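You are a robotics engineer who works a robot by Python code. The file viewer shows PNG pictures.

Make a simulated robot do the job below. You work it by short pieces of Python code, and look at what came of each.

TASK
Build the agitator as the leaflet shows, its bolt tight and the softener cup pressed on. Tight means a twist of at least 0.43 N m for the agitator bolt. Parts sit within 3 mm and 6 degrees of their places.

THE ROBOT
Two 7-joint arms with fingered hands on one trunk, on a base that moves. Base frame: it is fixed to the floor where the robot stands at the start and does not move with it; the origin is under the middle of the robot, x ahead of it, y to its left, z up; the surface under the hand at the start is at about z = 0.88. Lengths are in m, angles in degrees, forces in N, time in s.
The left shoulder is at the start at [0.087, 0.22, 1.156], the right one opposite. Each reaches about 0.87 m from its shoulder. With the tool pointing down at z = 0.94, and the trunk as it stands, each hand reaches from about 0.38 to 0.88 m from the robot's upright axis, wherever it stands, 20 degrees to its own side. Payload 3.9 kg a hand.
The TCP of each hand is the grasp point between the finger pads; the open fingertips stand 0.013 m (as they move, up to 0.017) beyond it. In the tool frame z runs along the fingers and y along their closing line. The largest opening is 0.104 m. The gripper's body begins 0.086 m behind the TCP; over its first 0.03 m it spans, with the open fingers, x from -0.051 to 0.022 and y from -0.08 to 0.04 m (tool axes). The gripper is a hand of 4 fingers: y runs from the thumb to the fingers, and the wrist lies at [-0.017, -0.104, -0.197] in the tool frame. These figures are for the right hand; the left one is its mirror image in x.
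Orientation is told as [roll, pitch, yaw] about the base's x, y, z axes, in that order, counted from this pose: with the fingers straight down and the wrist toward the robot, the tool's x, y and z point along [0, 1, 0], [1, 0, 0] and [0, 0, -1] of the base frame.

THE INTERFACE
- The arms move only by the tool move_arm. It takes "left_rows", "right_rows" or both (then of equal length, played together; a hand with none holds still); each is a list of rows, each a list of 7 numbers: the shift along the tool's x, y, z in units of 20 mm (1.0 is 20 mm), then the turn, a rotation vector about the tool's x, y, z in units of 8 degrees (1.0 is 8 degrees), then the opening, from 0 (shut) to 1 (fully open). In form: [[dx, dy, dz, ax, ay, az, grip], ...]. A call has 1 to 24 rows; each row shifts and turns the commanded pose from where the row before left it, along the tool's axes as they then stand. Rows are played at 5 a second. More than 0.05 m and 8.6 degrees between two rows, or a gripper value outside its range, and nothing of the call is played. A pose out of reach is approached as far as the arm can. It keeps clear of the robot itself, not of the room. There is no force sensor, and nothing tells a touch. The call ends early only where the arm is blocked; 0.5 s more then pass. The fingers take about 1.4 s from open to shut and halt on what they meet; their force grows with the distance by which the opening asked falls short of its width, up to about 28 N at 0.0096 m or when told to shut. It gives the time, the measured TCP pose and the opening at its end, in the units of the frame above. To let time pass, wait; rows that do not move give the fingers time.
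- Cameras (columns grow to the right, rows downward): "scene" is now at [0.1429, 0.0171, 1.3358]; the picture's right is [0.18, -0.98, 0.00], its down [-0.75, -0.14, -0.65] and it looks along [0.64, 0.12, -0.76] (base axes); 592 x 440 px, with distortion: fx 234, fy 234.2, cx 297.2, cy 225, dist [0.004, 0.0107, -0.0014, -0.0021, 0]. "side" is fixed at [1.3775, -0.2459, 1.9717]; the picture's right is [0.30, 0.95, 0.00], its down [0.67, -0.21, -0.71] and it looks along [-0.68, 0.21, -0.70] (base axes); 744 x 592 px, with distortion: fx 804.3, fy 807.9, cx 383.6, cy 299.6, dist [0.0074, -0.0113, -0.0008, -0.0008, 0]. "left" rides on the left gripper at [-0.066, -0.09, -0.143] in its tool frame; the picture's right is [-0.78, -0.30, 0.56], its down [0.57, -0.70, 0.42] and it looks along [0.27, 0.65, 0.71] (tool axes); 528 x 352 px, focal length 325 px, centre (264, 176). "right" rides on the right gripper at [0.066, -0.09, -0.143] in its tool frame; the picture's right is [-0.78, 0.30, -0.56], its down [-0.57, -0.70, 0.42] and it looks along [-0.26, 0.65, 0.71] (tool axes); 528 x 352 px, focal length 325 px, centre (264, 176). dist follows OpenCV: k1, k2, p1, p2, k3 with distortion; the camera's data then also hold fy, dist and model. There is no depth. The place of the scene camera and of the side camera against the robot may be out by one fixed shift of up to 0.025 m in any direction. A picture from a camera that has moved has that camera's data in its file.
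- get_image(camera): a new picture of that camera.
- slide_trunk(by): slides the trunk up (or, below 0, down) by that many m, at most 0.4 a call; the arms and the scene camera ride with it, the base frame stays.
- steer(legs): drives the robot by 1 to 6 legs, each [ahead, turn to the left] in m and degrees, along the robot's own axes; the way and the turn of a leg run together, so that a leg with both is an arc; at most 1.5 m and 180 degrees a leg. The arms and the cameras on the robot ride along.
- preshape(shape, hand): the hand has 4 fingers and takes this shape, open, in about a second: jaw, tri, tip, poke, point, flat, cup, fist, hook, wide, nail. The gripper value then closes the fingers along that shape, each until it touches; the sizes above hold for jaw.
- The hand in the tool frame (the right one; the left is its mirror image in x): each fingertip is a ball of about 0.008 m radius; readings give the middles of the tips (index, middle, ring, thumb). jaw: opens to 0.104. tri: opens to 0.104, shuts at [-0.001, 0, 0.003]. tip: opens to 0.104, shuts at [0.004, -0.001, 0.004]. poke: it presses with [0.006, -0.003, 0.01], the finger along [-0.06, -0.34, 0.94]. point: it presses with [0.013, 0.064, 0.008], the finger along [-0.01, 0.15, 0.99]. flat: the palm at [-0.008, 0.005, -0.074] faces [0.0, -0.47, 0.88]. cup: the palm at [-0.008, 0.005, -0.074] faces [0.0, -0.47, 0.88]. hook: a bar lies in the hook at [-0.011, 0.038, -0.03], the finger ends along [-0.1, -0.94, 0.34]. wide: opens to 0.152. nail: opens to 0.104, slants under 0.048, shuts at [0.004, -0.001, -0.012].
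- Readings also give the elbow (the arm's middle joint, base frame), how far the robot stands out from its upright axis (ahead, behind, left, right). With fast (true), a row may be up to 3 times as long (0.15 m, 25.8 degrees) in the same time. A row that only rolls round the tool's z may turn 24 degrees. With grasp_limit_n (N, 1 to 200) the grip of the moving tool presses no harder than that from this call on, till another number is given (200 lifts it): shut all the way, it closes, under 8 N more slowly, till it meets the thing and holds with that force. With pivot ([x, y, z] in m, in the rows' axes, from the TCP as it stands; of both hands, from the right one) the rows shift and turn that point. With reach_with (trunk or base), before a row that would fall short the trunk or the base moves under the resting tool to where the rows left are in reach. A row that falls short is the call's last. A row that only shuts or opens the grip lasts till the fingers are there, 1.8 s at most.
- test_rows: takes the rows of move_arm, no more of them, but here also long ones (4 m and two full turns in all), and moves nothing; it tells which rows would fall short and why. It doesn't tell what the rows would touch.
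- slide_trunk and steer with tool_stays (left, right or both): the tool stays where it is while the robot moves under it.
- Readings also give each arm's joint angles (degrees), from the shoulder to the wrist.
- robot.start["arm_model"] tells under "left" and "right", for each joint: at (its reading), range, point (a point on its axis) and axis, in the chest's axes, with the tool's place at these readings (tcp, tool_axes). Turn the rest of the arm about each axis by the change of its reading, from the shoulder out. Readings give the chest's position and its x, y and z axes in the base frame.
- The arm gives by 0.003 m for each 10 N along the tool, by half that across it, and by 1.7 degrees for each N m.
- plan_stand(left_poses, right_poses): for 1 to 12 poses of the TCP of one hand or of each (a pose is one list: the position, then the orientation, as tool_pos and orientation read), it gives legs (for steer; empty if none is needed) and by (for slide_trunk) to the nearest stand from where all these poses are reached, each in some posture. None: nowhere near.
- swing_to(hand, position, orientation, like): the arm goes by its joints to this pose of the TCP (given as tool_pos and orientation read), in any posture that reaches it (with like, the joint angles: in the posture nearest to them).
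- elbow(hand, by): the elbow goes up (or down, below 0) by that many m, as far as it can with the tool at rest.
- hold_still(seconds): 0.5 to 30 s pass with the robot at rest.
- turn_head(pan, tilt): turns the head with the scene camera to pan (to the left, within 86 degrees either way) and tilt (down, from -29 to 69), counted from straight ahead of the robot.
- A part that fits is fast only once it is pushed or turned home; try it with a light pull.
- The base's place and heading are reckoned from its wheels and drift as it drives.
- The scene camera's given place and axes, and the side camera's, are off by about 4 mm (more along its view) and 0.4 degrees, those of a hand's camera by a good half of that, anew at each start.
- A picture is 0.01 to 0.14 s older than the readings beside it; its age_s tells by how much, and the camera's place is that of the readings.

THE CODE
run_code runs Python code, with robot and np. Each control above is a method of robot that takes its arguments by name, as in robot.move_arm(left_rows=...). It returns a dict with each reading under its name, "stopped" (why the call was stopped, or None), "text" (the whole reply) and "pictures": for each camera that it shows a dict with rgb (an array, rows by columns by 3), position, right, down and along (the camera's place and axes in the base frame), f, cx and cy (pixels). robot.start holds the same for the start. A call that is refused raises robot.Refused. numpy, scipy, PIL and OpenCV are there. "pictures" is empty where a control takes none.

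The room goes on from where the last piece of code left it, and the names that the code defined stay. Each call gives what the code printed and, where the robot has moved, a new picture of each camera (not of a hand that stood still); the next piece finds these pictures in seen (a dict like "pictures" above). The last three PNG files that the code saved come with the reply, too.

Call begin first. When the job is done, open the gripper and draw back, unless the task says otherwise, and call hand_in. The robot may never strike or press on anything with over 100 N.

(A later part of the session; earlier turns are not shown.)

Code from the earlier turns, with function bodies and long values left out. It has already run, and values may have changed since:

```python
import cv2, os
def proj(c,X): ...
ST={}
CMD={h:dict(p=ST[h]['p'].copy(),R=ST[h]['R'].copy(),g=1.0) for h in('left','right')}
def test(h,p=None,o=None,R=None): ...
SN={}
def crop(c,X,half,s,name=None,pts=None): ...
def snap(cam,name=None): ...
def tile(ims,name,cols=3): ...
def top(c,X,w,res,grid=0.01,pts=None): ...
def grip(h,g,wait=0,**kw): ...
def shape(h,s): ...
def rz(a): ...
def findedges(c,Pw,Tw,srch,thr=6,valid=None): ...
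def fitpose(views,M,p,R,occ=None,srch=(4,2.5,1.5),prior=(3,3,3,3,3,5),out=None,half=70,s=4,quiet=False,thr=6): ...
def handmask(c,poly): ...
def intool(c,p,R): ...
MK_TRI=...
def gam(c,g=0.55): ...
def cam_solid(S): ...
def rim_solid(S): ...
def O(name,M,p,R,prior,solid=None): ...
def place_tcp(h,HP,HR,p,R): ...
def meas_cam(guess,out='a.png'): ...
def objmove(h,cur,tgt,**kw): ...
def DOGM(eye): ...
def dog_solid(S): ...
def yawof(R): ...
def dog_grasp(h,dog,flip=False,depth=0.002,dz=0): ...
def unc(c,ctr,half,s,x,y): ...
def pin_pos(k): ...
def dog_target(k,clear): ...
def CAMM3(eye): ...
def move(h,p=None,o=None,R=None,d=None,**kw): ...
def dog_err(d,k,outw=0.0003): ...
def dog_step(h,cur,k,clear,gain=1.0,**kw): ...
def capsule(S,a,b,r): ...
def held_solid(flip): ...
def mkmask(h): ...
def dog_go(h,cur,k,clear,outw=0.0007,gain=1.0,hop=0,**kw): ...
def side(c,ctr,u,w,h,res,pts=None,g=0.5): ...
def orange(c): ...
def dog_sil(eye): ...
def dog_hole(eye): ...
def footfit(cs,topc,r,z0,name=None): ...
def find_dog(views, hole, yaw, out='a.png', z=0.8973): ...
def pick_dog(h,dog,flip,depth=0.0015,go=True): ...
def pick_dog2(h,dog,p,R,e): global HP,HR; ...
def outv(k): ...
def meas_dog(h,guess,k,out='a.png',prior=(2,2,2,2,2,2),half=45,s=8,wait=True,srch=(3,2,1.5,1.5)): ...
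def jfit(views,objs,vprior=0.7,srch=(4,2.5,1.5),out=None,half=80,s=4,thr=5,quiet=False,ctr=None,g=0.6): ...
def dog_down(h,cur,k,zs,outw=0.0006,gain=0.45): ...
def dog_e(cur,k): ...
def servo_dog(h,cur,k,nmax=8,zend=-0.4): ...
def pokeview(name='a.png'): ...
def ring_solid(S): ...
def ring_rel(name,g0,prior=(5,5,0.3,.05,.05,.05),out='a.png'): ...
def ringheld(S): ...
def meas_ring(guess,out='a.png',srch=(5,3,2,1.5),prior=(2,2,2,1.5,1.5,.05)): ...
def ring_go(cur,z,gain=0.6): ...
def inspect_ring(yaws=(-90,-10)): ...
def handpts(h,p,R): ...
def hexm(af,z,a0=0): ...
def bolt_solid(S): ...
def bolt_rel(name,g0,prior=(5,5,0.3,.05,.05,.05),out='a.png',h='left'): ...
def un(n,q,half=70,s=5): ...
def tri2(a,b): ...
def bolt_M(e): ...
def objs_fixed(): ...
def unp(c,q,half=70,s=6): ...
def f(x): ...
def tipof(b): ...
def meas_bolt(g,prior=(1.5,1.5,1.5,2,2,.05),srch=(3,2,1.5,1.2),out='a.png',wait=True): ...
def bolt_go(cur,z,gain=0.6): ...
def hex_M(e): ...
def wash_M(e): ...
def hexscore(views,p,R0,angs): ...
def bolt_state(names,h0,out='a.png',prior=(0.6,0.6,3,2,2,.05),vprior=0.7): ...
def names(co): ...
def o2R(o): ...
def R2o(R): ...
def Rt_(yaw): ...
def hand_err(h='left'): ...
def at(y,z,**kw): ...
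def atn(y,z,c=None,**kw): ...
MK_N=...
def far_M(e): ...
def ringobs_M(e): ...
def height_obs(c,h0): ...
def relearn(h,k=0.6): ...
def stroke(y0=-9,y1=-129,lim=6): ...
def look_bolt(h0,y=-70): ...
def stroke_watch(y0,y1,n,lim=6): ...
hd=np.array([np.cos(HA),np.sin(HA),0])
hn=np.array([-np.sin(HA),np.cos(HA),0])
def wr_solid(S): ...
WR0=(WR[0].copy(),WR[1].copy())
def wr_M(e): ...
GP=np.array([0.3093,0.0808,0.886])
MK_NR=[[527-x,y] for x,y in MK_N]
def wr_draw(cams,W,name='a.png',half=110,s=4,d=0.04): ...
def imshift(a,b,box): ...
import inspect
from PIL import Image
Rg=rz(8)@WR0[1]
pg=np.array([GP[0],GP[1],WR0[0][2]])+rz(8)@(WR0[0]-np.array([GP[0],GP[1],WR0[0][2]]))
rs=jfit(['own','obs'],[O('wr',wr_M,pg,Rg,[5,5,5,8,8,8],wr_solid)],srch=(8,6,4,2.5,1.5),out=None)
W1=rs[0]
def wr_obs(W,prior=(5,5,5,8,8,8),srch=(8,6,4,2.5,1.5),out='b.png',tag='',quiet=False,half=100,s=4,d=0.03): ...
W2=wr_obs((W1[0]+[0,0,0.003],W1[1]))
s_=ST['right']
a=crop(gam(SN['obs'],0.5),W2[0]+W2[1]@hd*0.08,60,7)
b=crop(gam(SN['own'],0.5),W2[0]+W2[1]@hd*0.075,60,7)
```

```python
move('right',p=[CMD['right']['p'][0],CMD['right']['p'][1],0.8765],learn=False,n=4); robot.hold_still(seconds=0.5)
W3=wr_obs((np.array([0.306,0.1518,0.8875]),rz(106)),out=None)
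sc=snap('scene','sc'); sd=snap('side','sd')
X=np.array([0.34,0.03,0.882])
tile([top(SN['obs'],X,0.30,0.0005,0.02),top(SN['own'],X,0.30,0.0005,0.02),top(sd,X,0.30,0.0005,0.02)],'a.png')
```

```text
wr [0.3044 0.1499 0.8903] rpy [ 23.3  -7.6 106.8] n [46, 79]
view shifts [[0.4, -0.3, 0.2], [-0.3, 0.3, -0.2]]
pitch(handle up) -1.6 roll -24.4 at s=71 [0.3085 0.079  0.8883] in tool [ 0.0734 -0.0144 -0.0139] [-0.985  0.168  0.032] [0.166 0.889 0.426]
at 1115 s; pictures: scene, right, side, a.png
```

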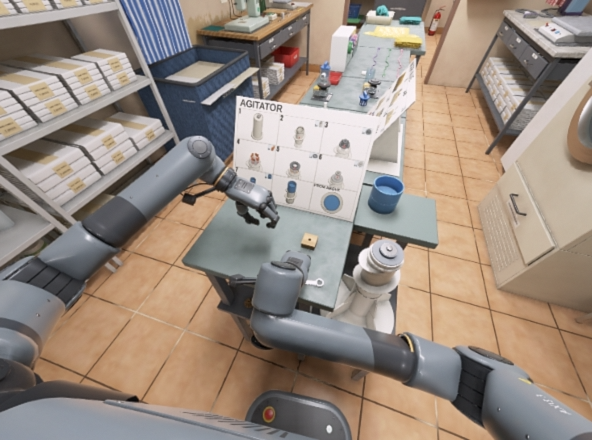

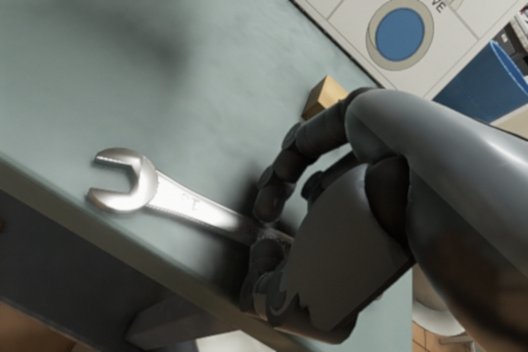

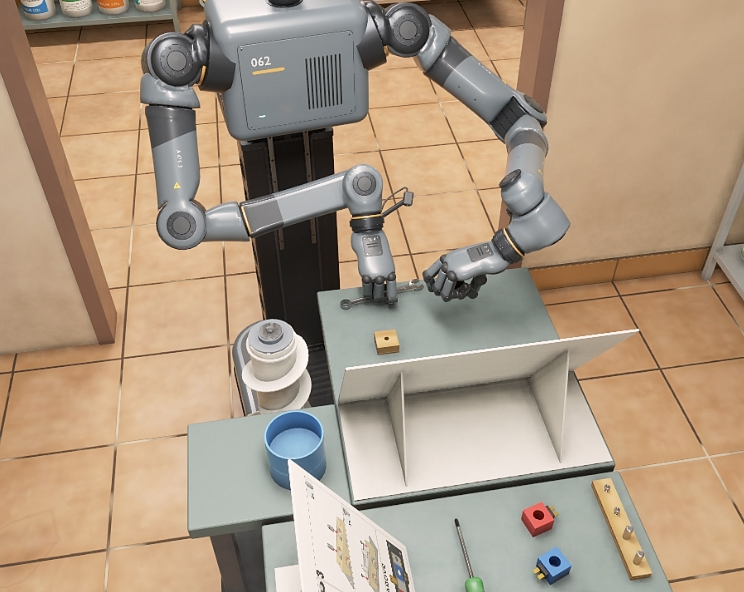

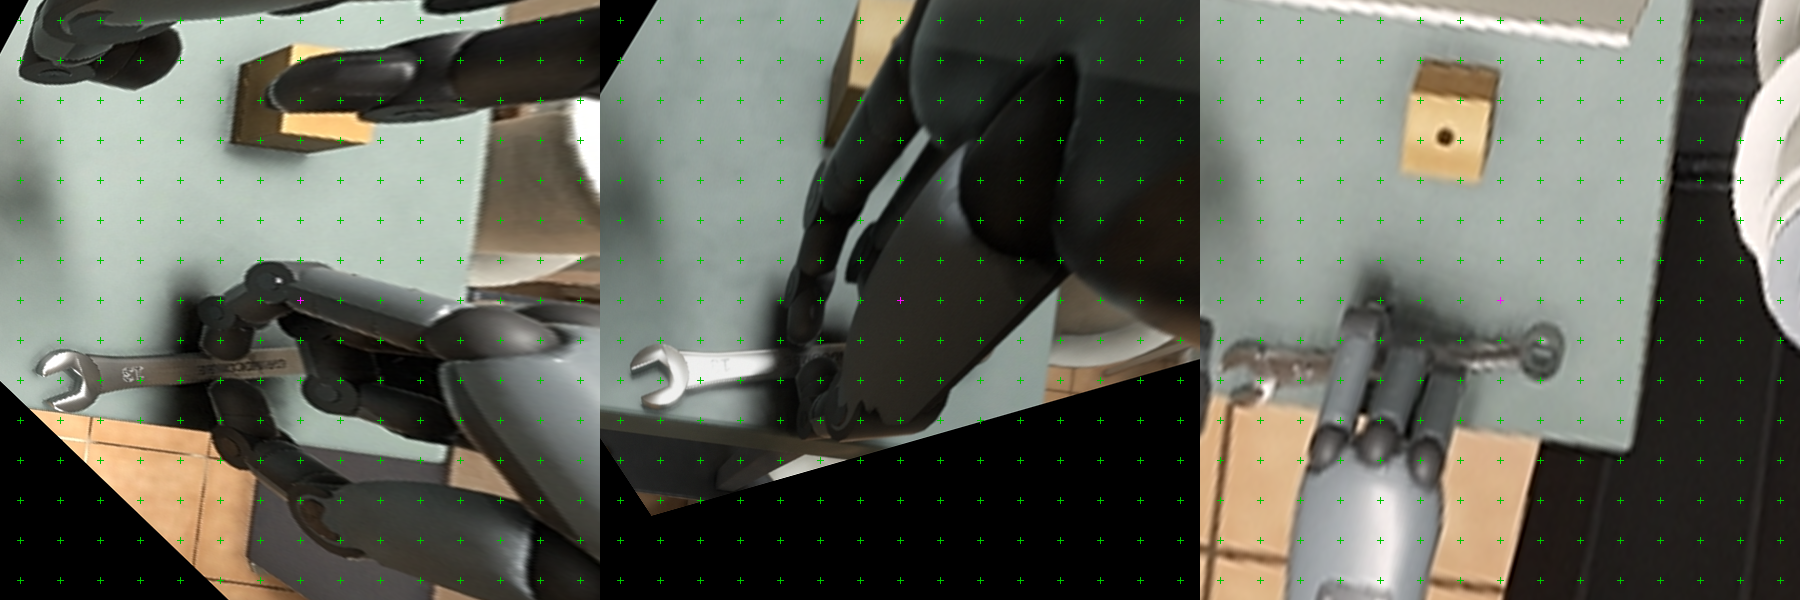

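```python
wr_draw(jfit.cams,W3,'a.png',half=100,s=4,d=0.03)
print(ST['right']['gap'],ST['right']['tips'])
```

```text
0.0082 [[ 0.0081  0.0093 -0.0132]
 [-0.011  -0.0035 -0.0559]
 [-0.0298 -0.0048 -0.0628]
 [ 0.0003 -0.015  -0.0135]]
at 1115 s; pictures: a.png
```

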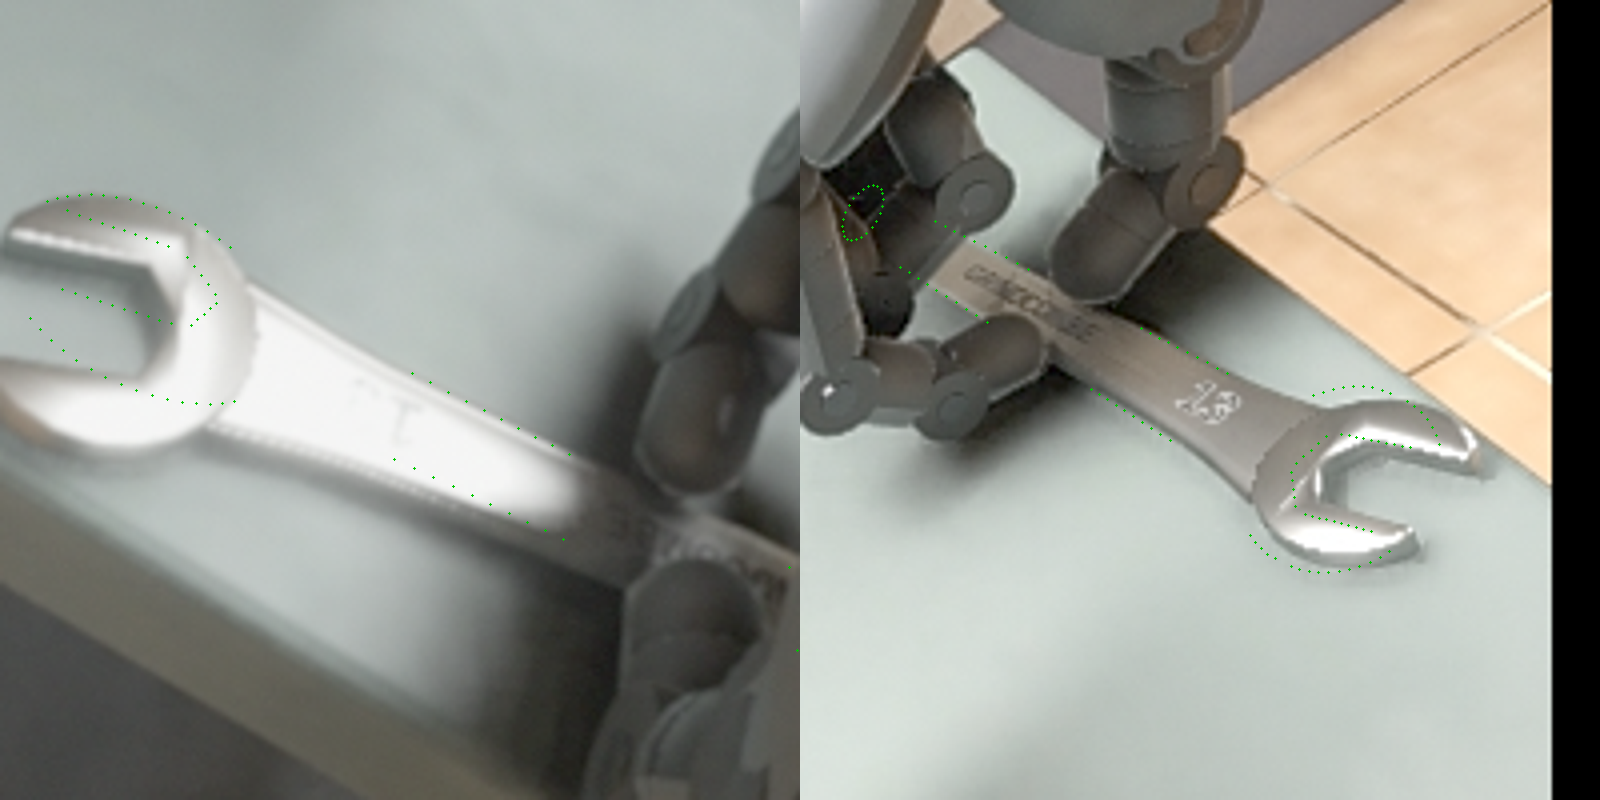

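```python
def wr_fit(views,W,prior=(5,5,1,1,1,6),srch=(8,6,4,2.5,1.5),out='b.png',half=100,s=4,d=0.03):
    rs=jfit(views,[O('wr',wr_M,W[0],W[1],prior,wr_solid)],srch=srch)
    Wn=rs[0]
    if out: wr_draw(jfit.cams,Wn,out,half=half,s=s,d=d)
    h=Wn[1]@hd; n=Wn[1]@hn
    print('pitch(handle up)',np.degrees(np.arcsin(h[2])).round(1),'roll',np.degrees(np.arcsin(n[2])).round(1),'at s=71',Wn[0]+h*0.071,'handle dir',np.degrees(np.arctan2(-h[1],-h[0])).round(1))
    return Wn
W3=wr_fit(['own','obs'],(np.array([0.301,0.153,0.8875]),rz(109)))
# table edges from rectified 'obs': pixel->world
def t2w(u,v,X=np.array([0.34,0.03,0.882]),res=0.0005,W=600): return np.array([X[0]-(v-W/2)*res,X[1]-(u-W/2)*res,X[2]])
print('corner',t2w(447,462),'near edge',t2w(40,409),'right edge',t2w(492,105),t2w(470,285))
```

```text
wr [0.3001 0.1516 0.8877] rpy [ -0.4   0.8 110.3] n [61, 103]
view shifts [[0.7, -0.5, 0.2], [-0.7, 0.5, -0.3]]
pitch(handle up) 0.6 roll 0.5 at s=71 [0.3069 0.0809 0.8885] handle dir 95.6
corner [ 0.259  -0.0435  0.882 ] near edge [0.2855 0.16   0.882 ] right edge [ 0.4375 -0.066   0.882 ] [ 0.3475 -0.055   0.882 ]
at 1115 s; pictures: b.png
```

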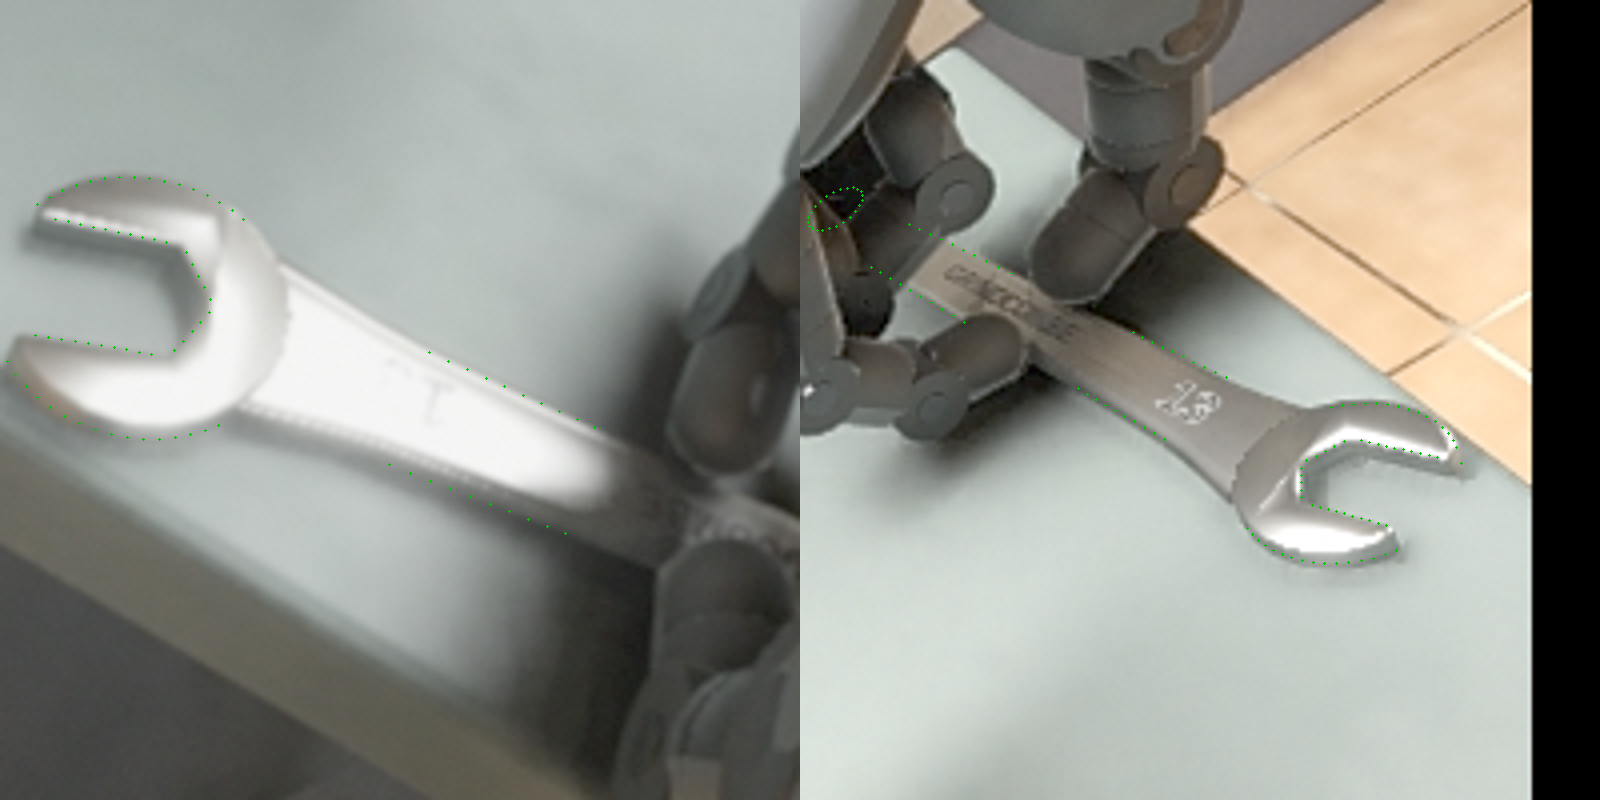

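```python
def pinchpt(): return CMD['right']['p']+CMD['right']['R']@np.array([0.0042,-0.003,0])
print(pinchpt(), ST['right']['q'])
for P_,y_ in [((0.305,0.04),-13),((0.299,-0.024),-19),((0.293,-0.068),-7)]:
    R_=Rt_(y_); p_=np.array([P_[0],P_[1],0.879])-R_@np.array([0.0042,-0.003,0]); print(p_,test('right',p_,R=R_)[:200])
```

```text
[0.3083 0.0808 0.8764] [30.9, 16.3, -75.4, 111.0, -4.9, -100.5, 89.0]
[0.307  0.0352 0.8791] every row is in reach
right fingertips at the last pose, as now bent (base frame): [[0.317, 0.04, 0.892], [0.3, 0.025, 0.935], [0.294, 0.007, 0.942], [0.292, 0.038, 0.892]]
[ 0.3005 -0.0289  0.8791] every row is in reach
right fingertips at the last pose, as now bent (base frame): [[0.311, -0.025, 0.893], [0.293, -0.039, 0.935], [0.285, -0.056, 0.942], [0.286, -0.025, 0.892]]
[ 0.2955 -0.0725  0.8791] every row is in reach
right fingertips at the last pose, as now bent (base frame): [[0.305, -0.067, 0.893], [0.29, -0.084, 0.935], [0.285, -0.103, 0.942], [0.28, -0.072, 0.892]]
at 1115 s; pictures: scene, side
```

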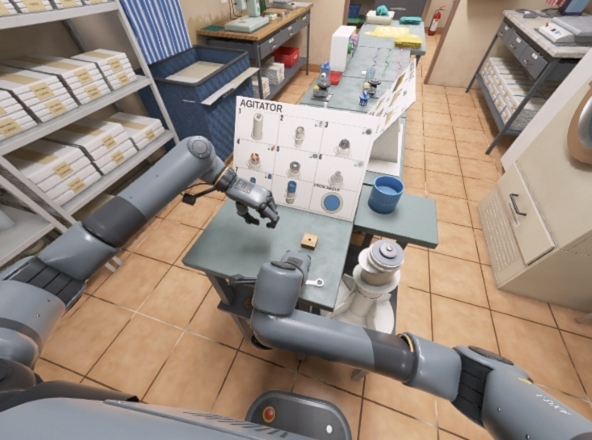

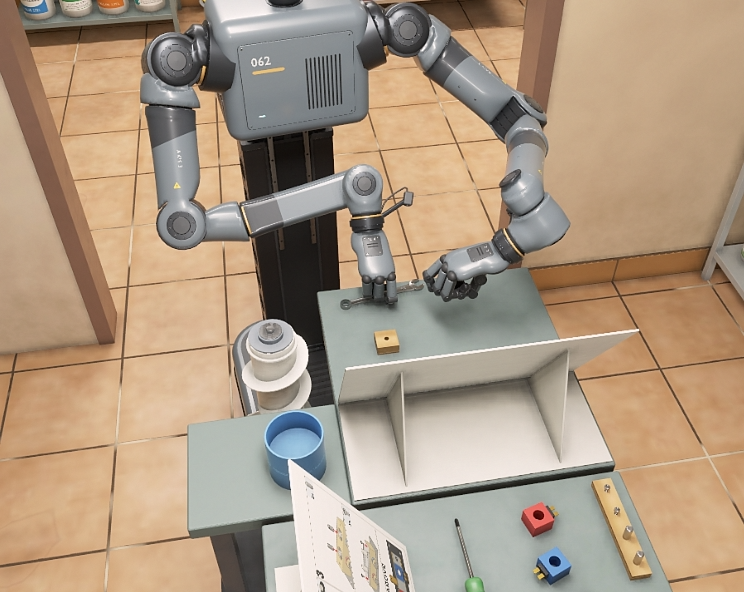

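```python
def wr_follow(W,c0,c1):
    dR_=c1['R']@c0['R'].T; return c1['p']+dR_@(W[0]-c0['p']),dR_@W[1]
def cpy(h): return dict(p=CMD[h]['p'].copy(),R=CMD[h]['R'].copy())
def wr_snap(tag='',mr=None,ml=None):
    a=handmask(snap('right','own'+tag),MK_NR if mr is None else mr); b=handmask(snap('left','obs'+tag),MK_N if ml is None else ml); return [a,b]
move('right',d=[0,0,0.0025],learn=False,n=1)
c0=cpy('right')
R_=Rt_(-13); p_=np.array([0.305,0.04,0.879])-R_@np.array([0.0042,-0.003,0])
move('right',p_,R=R_,learn=False,n=8); robot.hold_still(seconds=0.5)
Wg=wr_follow(W3,c0,cpy('right'))
vs=wr_snap(); W4=wr_fit(vs,Wg,prior=(5,5,1,2,2,6))
```

```text
wr [0.3085 0.1121 0.8876] rpy [  6.6  -0.9 102.3] n [62, 107]
view shifts [[-0.6, -0.2, 0.6], [0.5, 0.2, -0.5]]
pitch(handle up) 0.8 roll -6.6 at s=71 [0.3056 0.0412 0.8885] handle dir 87.7
at 1118 s; pictures: scene, right, side, b.png
```

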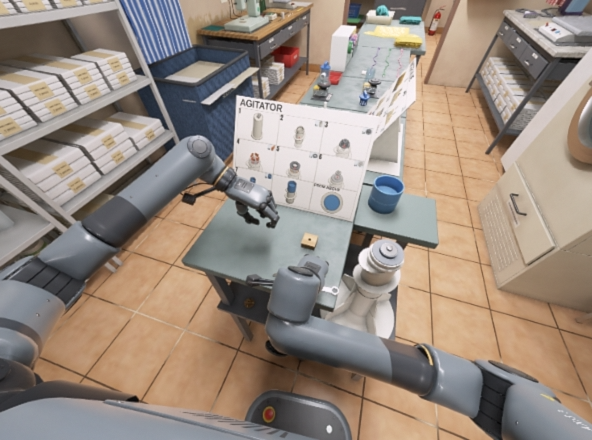

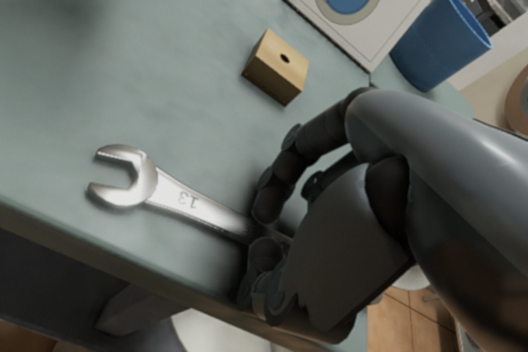

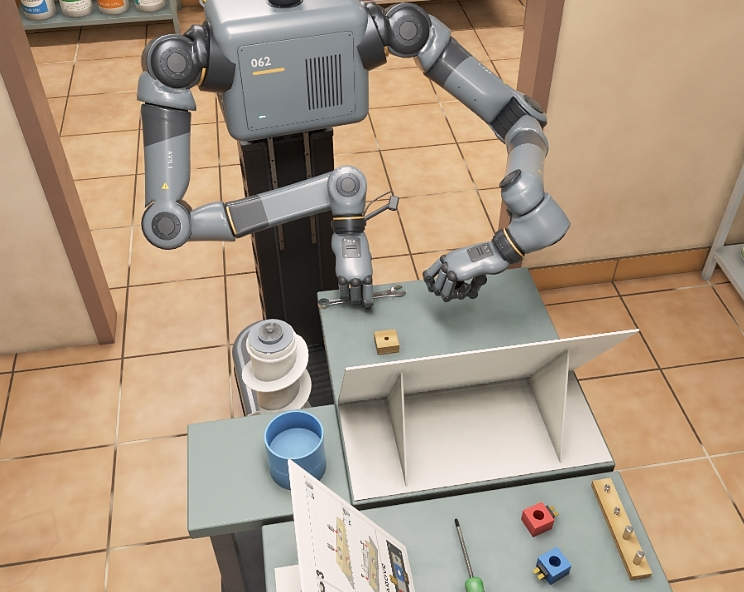

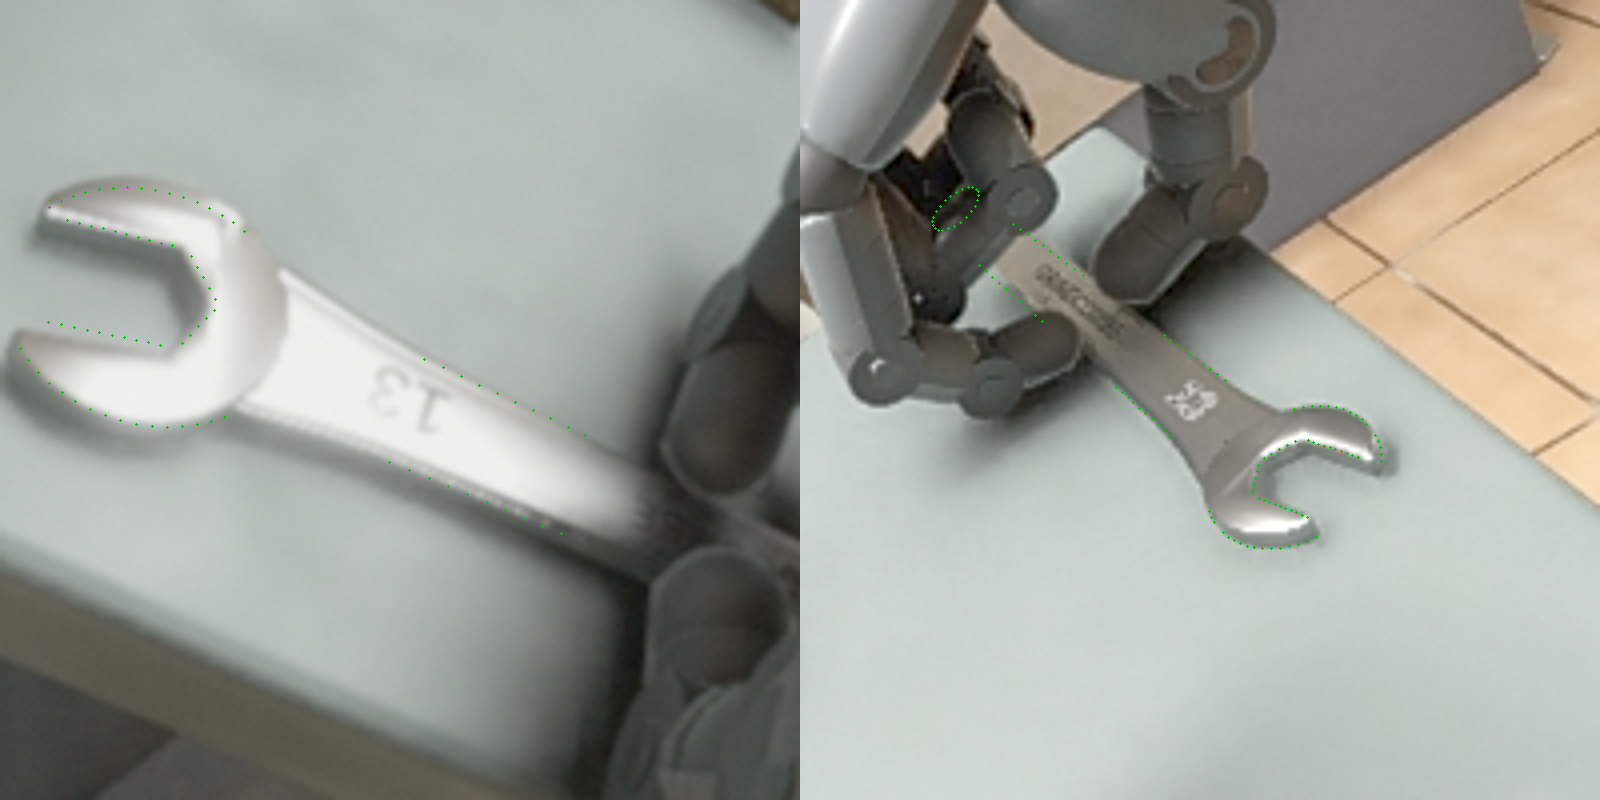

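```python
c0=cpy('right')
R_=Rt_(-18); p_=np.array([0.299,-0.021,0.879])-R_@np.array([0.0042,-0.003,0])
move('right',p_,R=R_,learn=False,n=12)
move('right',d=[0,0,-0.0025],learn=False,n=1)
move('left',d=[-0.005,-0.09,0],n=4); robot.hold_still(seconds=0.5)
Wg=wr_follow(W4,c0,cpy('right')); Wg=(np.r_[Wg[0][:2],0.8875],rz(yawof(Wg[1]) if False else np.degrees(np.arctan2(Wg[1][1,0],Wg[1][0,0]))))
vs=wr_snap(); W5=wr_fit(vs,Wg,prior=(5,5,1,1,1,6))
```

```text
wr [0.3074 0.0504 0.887 ] rpy [ 0.5 -1.4 97.5] n [59, 114]
view shifts [[-0.7, -0.1, 0.2], [0.7, 0.1, 0.1]]
pitch(handle up) -1.2 roll -0.8 at s=71 [ 0.2985 -0.02    0.8854] handle dir 82.8
at 1123 s; pictures: scene, right, left, side, b.png
```

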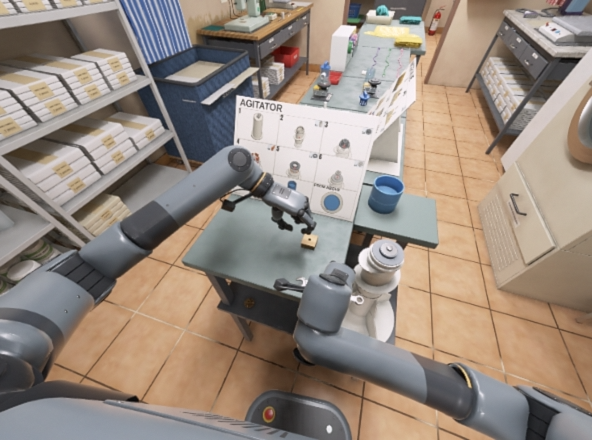

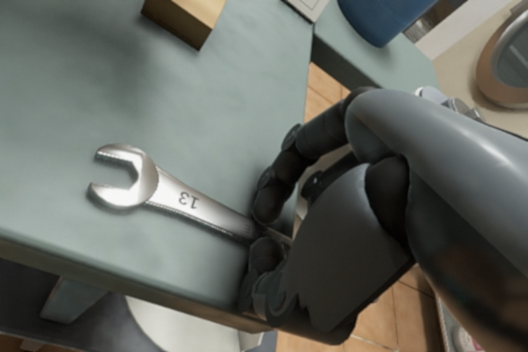

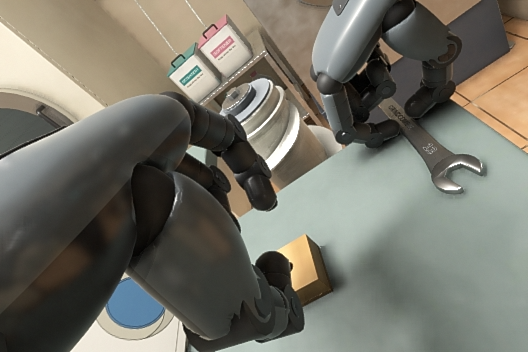

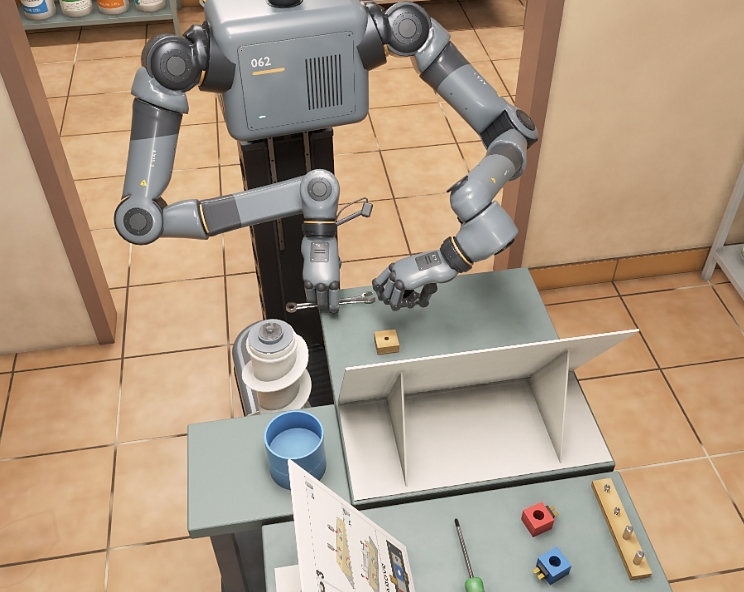

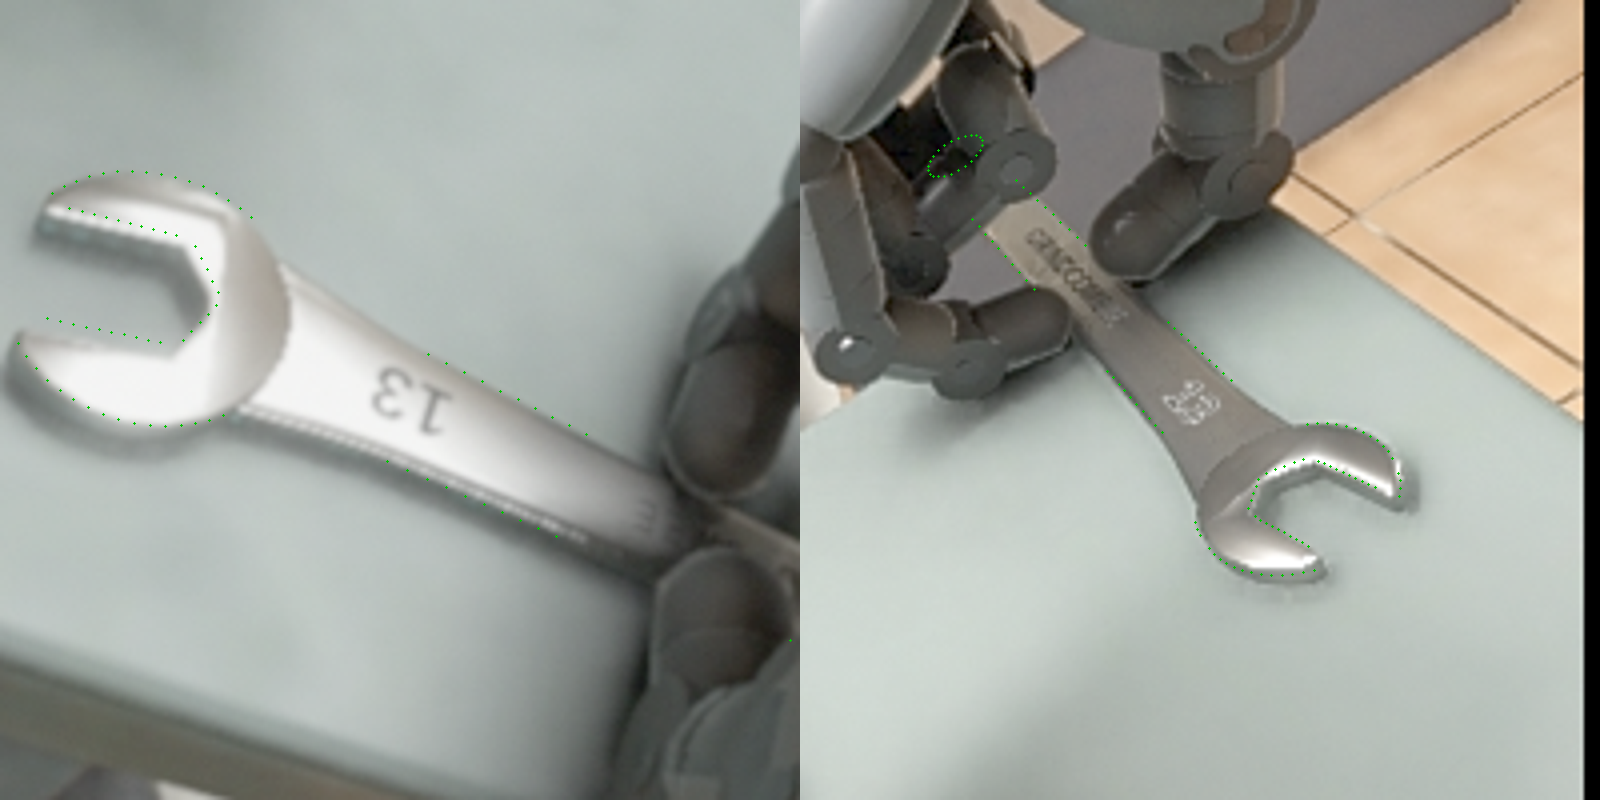

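```python
grip('right',0.12,1); grip('right',0.24,1); print(ST['right']['tips'])
vs=wr_snap(); W6=wr_fit(vs,W5,prior=(5,5,1,1,1,6),out='a.png')
move('right',d=[0,0,0.04],n=4,learn=False)
R_=Rt_(-7); move('right',np.array([0.2935,-0.068,0.93]),R=R_,n=3)
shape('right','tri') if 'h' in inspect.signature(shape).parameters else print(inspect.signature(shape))
```

```text
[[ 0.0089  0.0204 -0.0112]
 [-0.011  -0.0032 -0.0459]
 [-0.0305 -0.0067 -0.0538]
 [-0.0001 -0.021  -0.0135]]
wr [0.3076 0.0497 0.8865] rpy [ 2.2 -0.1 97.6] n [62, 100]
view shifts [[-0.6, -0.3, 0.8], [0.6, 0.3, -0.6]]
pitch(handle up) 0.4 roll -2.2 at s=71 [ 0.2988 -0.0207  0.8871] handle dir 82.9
at 1128 s; pictures: scene, right, side, a.png
```

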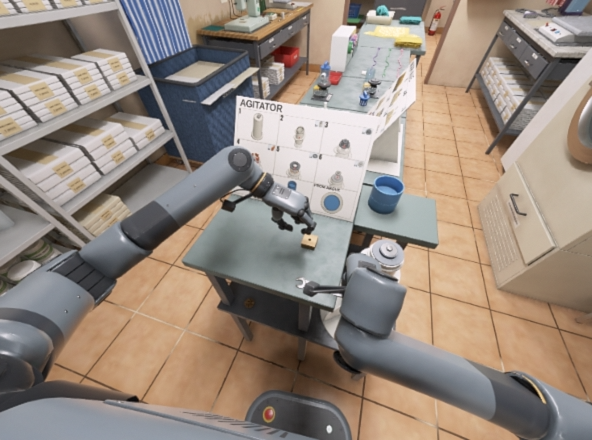

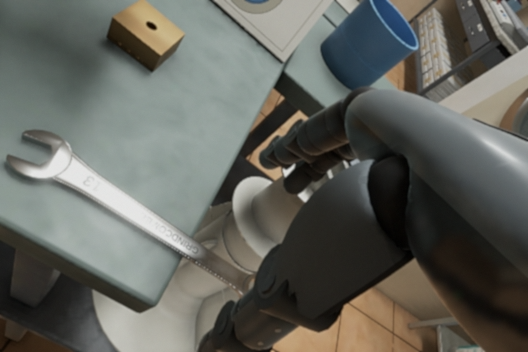

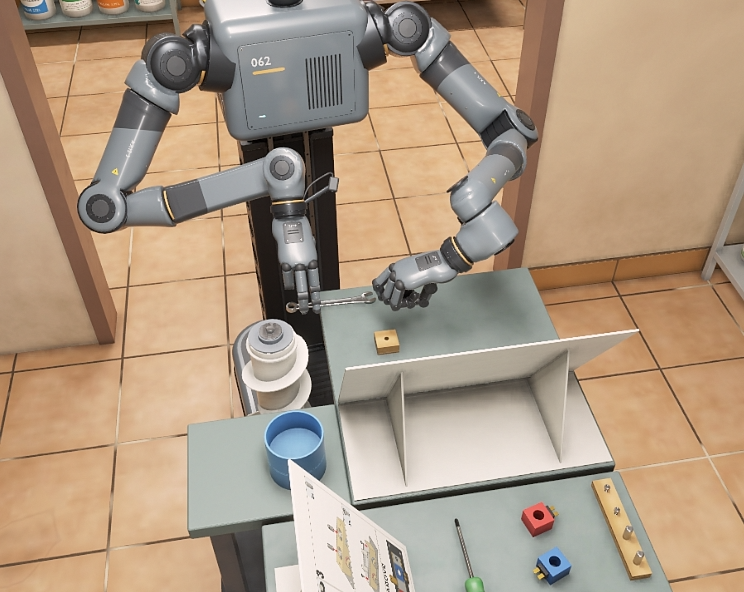

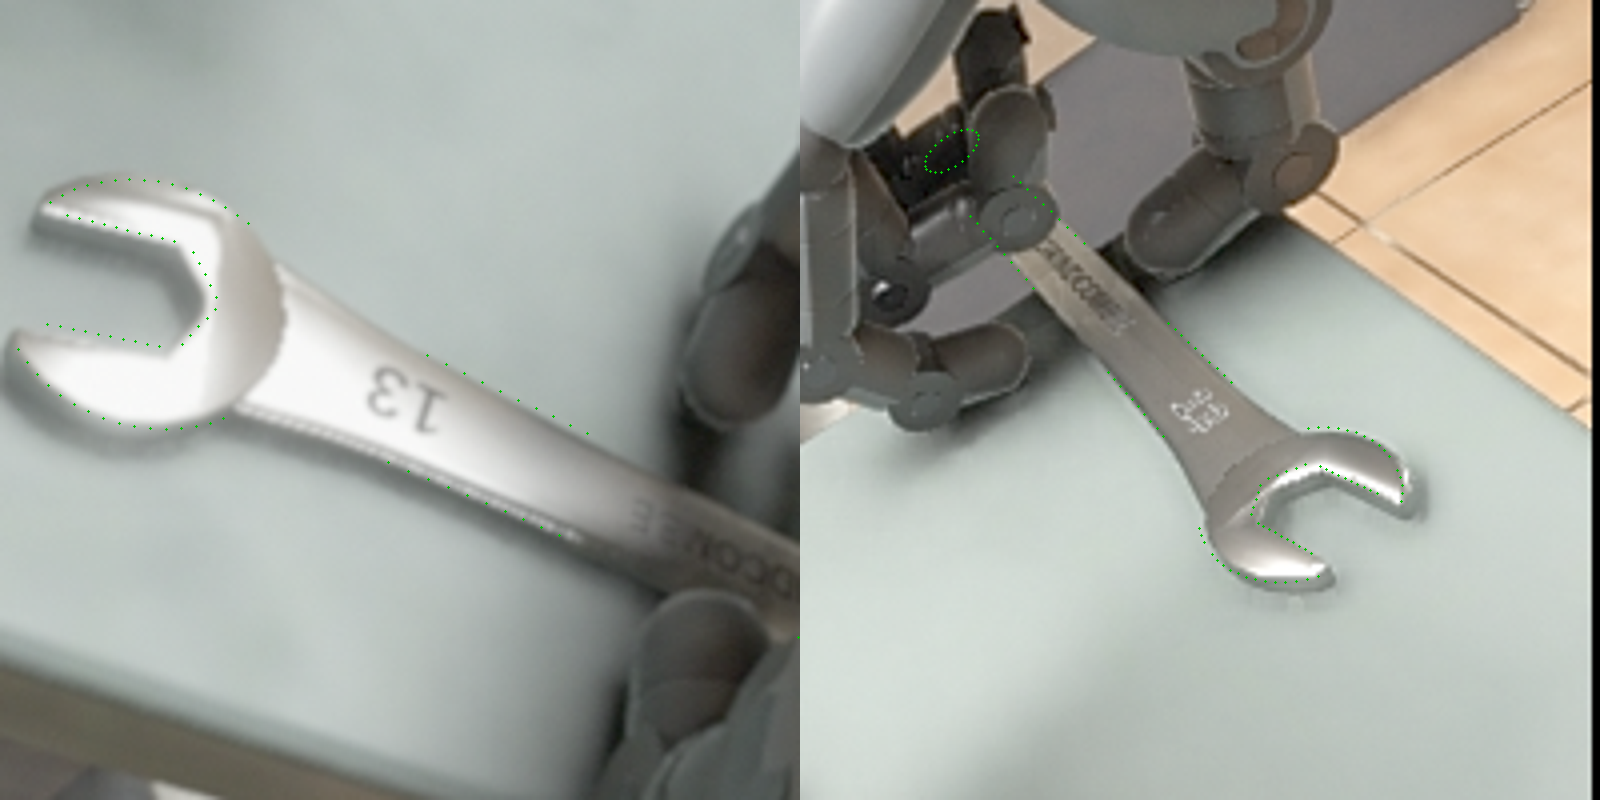

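```python
for g_ in (0.13,0.0,0.28):
    grip('right',g_,1,grasp_limit_n=20); print(g_,ST['right']['gap'],ST['right']['tips'].tolist())
    if g_==0.13: snap('left','fin')
vs=wr_snap(mr=MK_TRI); W7=wr_fit(vs,W6,prior=(5,5,1,1,1,6),out='b.png',d=0.06,half=130,s=3)
c=SN['fin']; Image.fromarray(crop(gam(c,0.5),CMD['right']['p']+[0,0,0.01],70,7)).save('a.png')
```

```text
0.13 0.0126 [[0.0081, 0.0137, 0.0038], [-0.0112, 0.0136, 0.0039], [-0.0305, -0.0067, -0.0538], [0.0, -0.0151, 0.0035]]
0.0 0.0 [[0.0072, 0.0052, 0.0034], [-0.0117, 0.002, 0.0023], [-0.0294, -0.0066, -0.058], [-0.0006, -0.003, 0.0019]]
0.28 0.0269 [[0.0085, 0.0222, 0.0038], [-0.0107, 0.022, 0.004], [-0.0296, -0.0076, -0.0539], [0.0006, -0.0232, 0.0025]]
wr [0.3069 0.0514 0.8865] rpy [ 2.5 -0.8 97.4] n [7, 115]
view shifts [[0.1, 0.1, 0.1], [-0.1, -0.1, -0.1]]
pitch(handle up) -0.1 roll -2.6 at s=71 [ 0.2979 -0.0191  0.8864] handle dir 82.7
at 1133 s; pictures: scene, right, side, b.png, a.png
```

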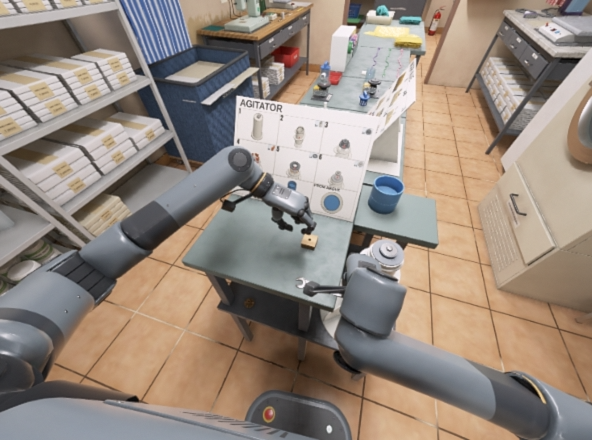

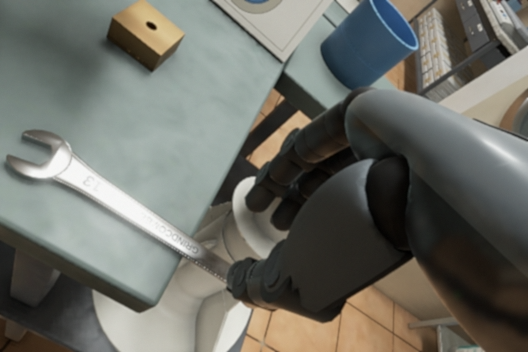

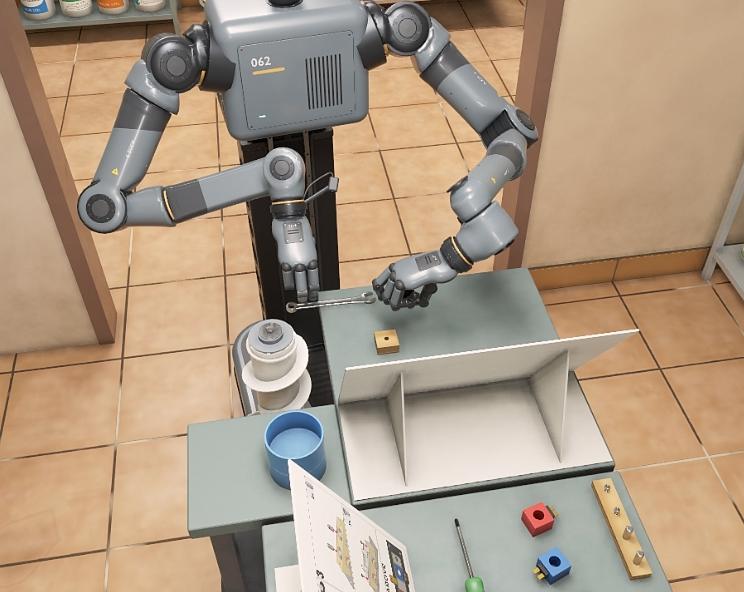

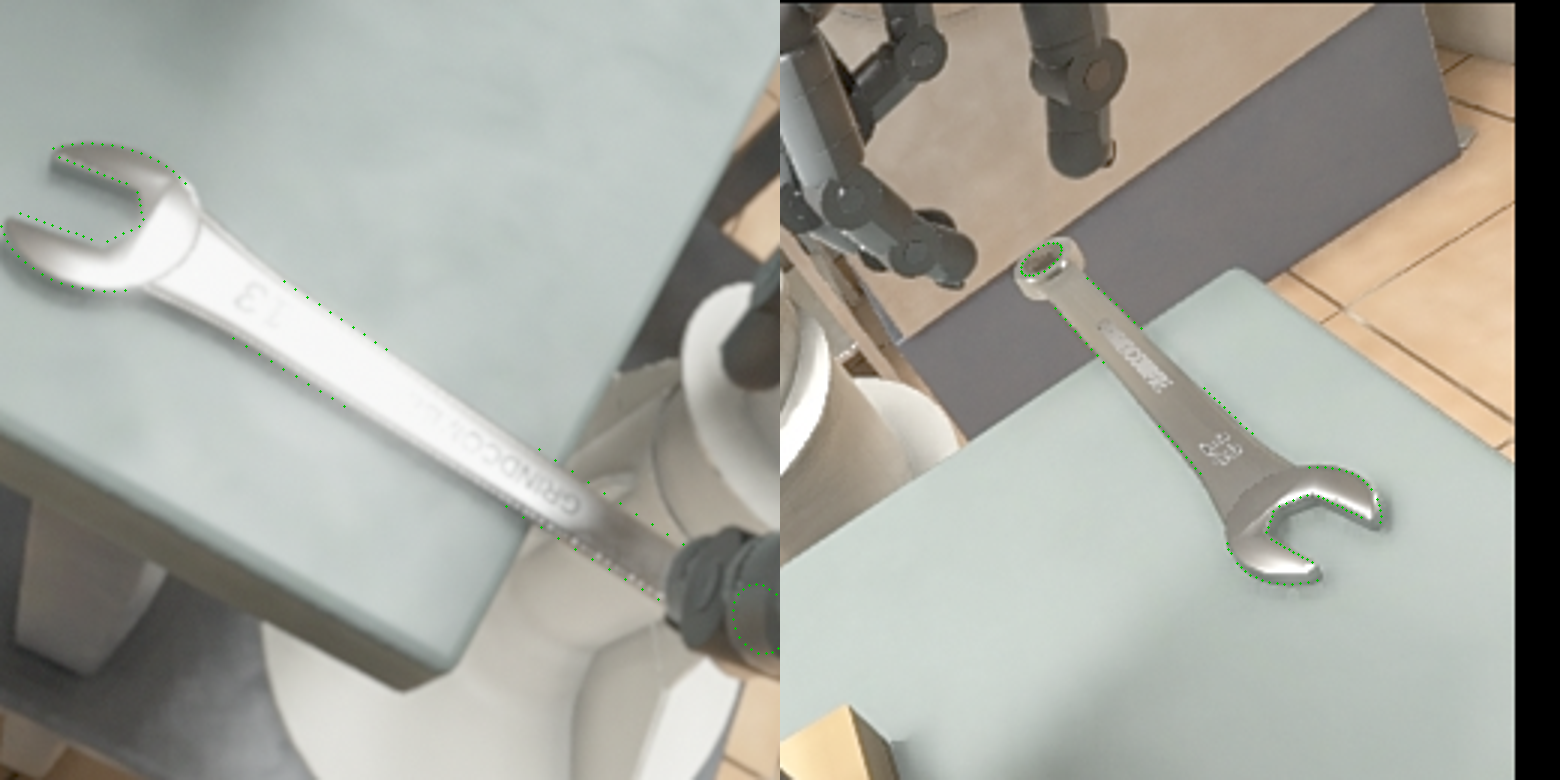

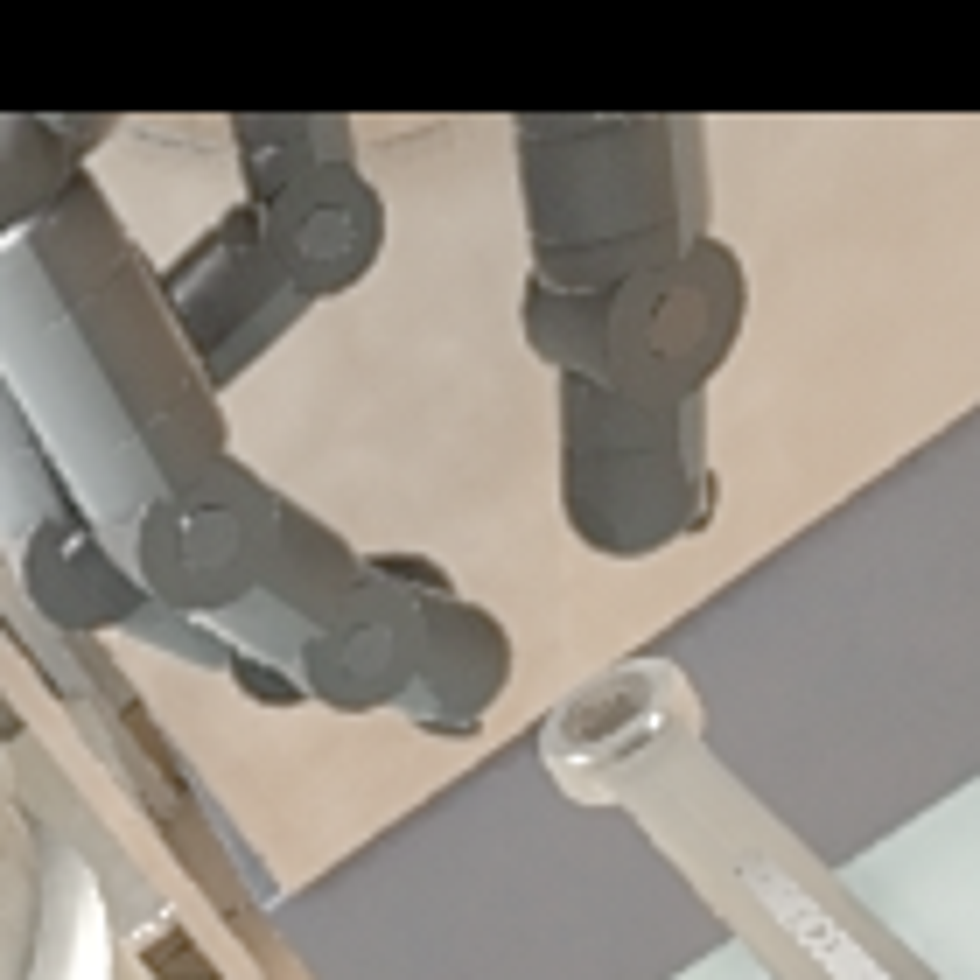

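```python
def tipsw(h,c=None):
    p,R=(CMD[h]['p'],CMD[h]['R']) if c is None else (c['ep'],c['mR'])
    return p+ST[h]['tips']@R.T
def draw_tips(c,T,W,ctr,half=60,s=7,ss=(0.112,0.12,0.131)):
    im=crop(gam(c,0.5),ctr,half,s).copy();o_=np.round(proj(c,ctr)-half)
    f=lambda X: tuple(int(round(t)) for t in (proj(c,X)-o_+0.5)*s-0.5)
    for X in T:
        v=X-np.array(c['position']);v/=np.linalg.norm(v);a=np.cross(v,[0,0,1]);a/=np.linalg.norm(a);b=np.cross(v,a)
        for t in np.linspace(0,2*np.pi,30,endpoint=False): cv2.circle(im,f(X+0.008*(a*np.cos(t)+b*np.sin(t))),1,(255,0,0),-1)
    if W is not None:
        M=wr_M(W[1].T@(np.array(c['position'])-W[0]))
        for X in W[0]+M[0]@W[1].T: cv2.circle(im,f(X),1,(0,200,0),-1)
    return im
W7=(np.array([0.3073,0.0508,0.8868]),rz(97.5))
G=W7[0]+W7[1]@(hd*0.120+hn*0.0003)+[0,0,-0.0027]; print(G)
R_=Rt_(-7.2); p_=G-R_@np.array([0,-0.0007,0.0027]); print(p_)
move('right',p_+[0,0,0.012],R=R_,n=4,learn=False); robot.hold_still(seconds=0.5)
vs=wr_snap(mr=MK_NR); print(vs[0]['ep'],CMD['right']['p'],ST['right']['p'])
T=tipsw('right',vs[0])[[0,1,3]]
tile([draw_tips(vs[1],T,W7,G),draw_tips(vs[0],T,W7,G+[0,0.015,0])],'a.png')
```

```text
[ 0.2926 -0.0683  0.8841]
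[ 0.2932 -0.0684  0.8868]
[ 0.293  -0.0682  0.8989] [ 0.2932 -0.0684  0.8988] [ 0.2925 -0.0682  0.8994]
at 1135 s; pictures: scene, right, side, a.png
```

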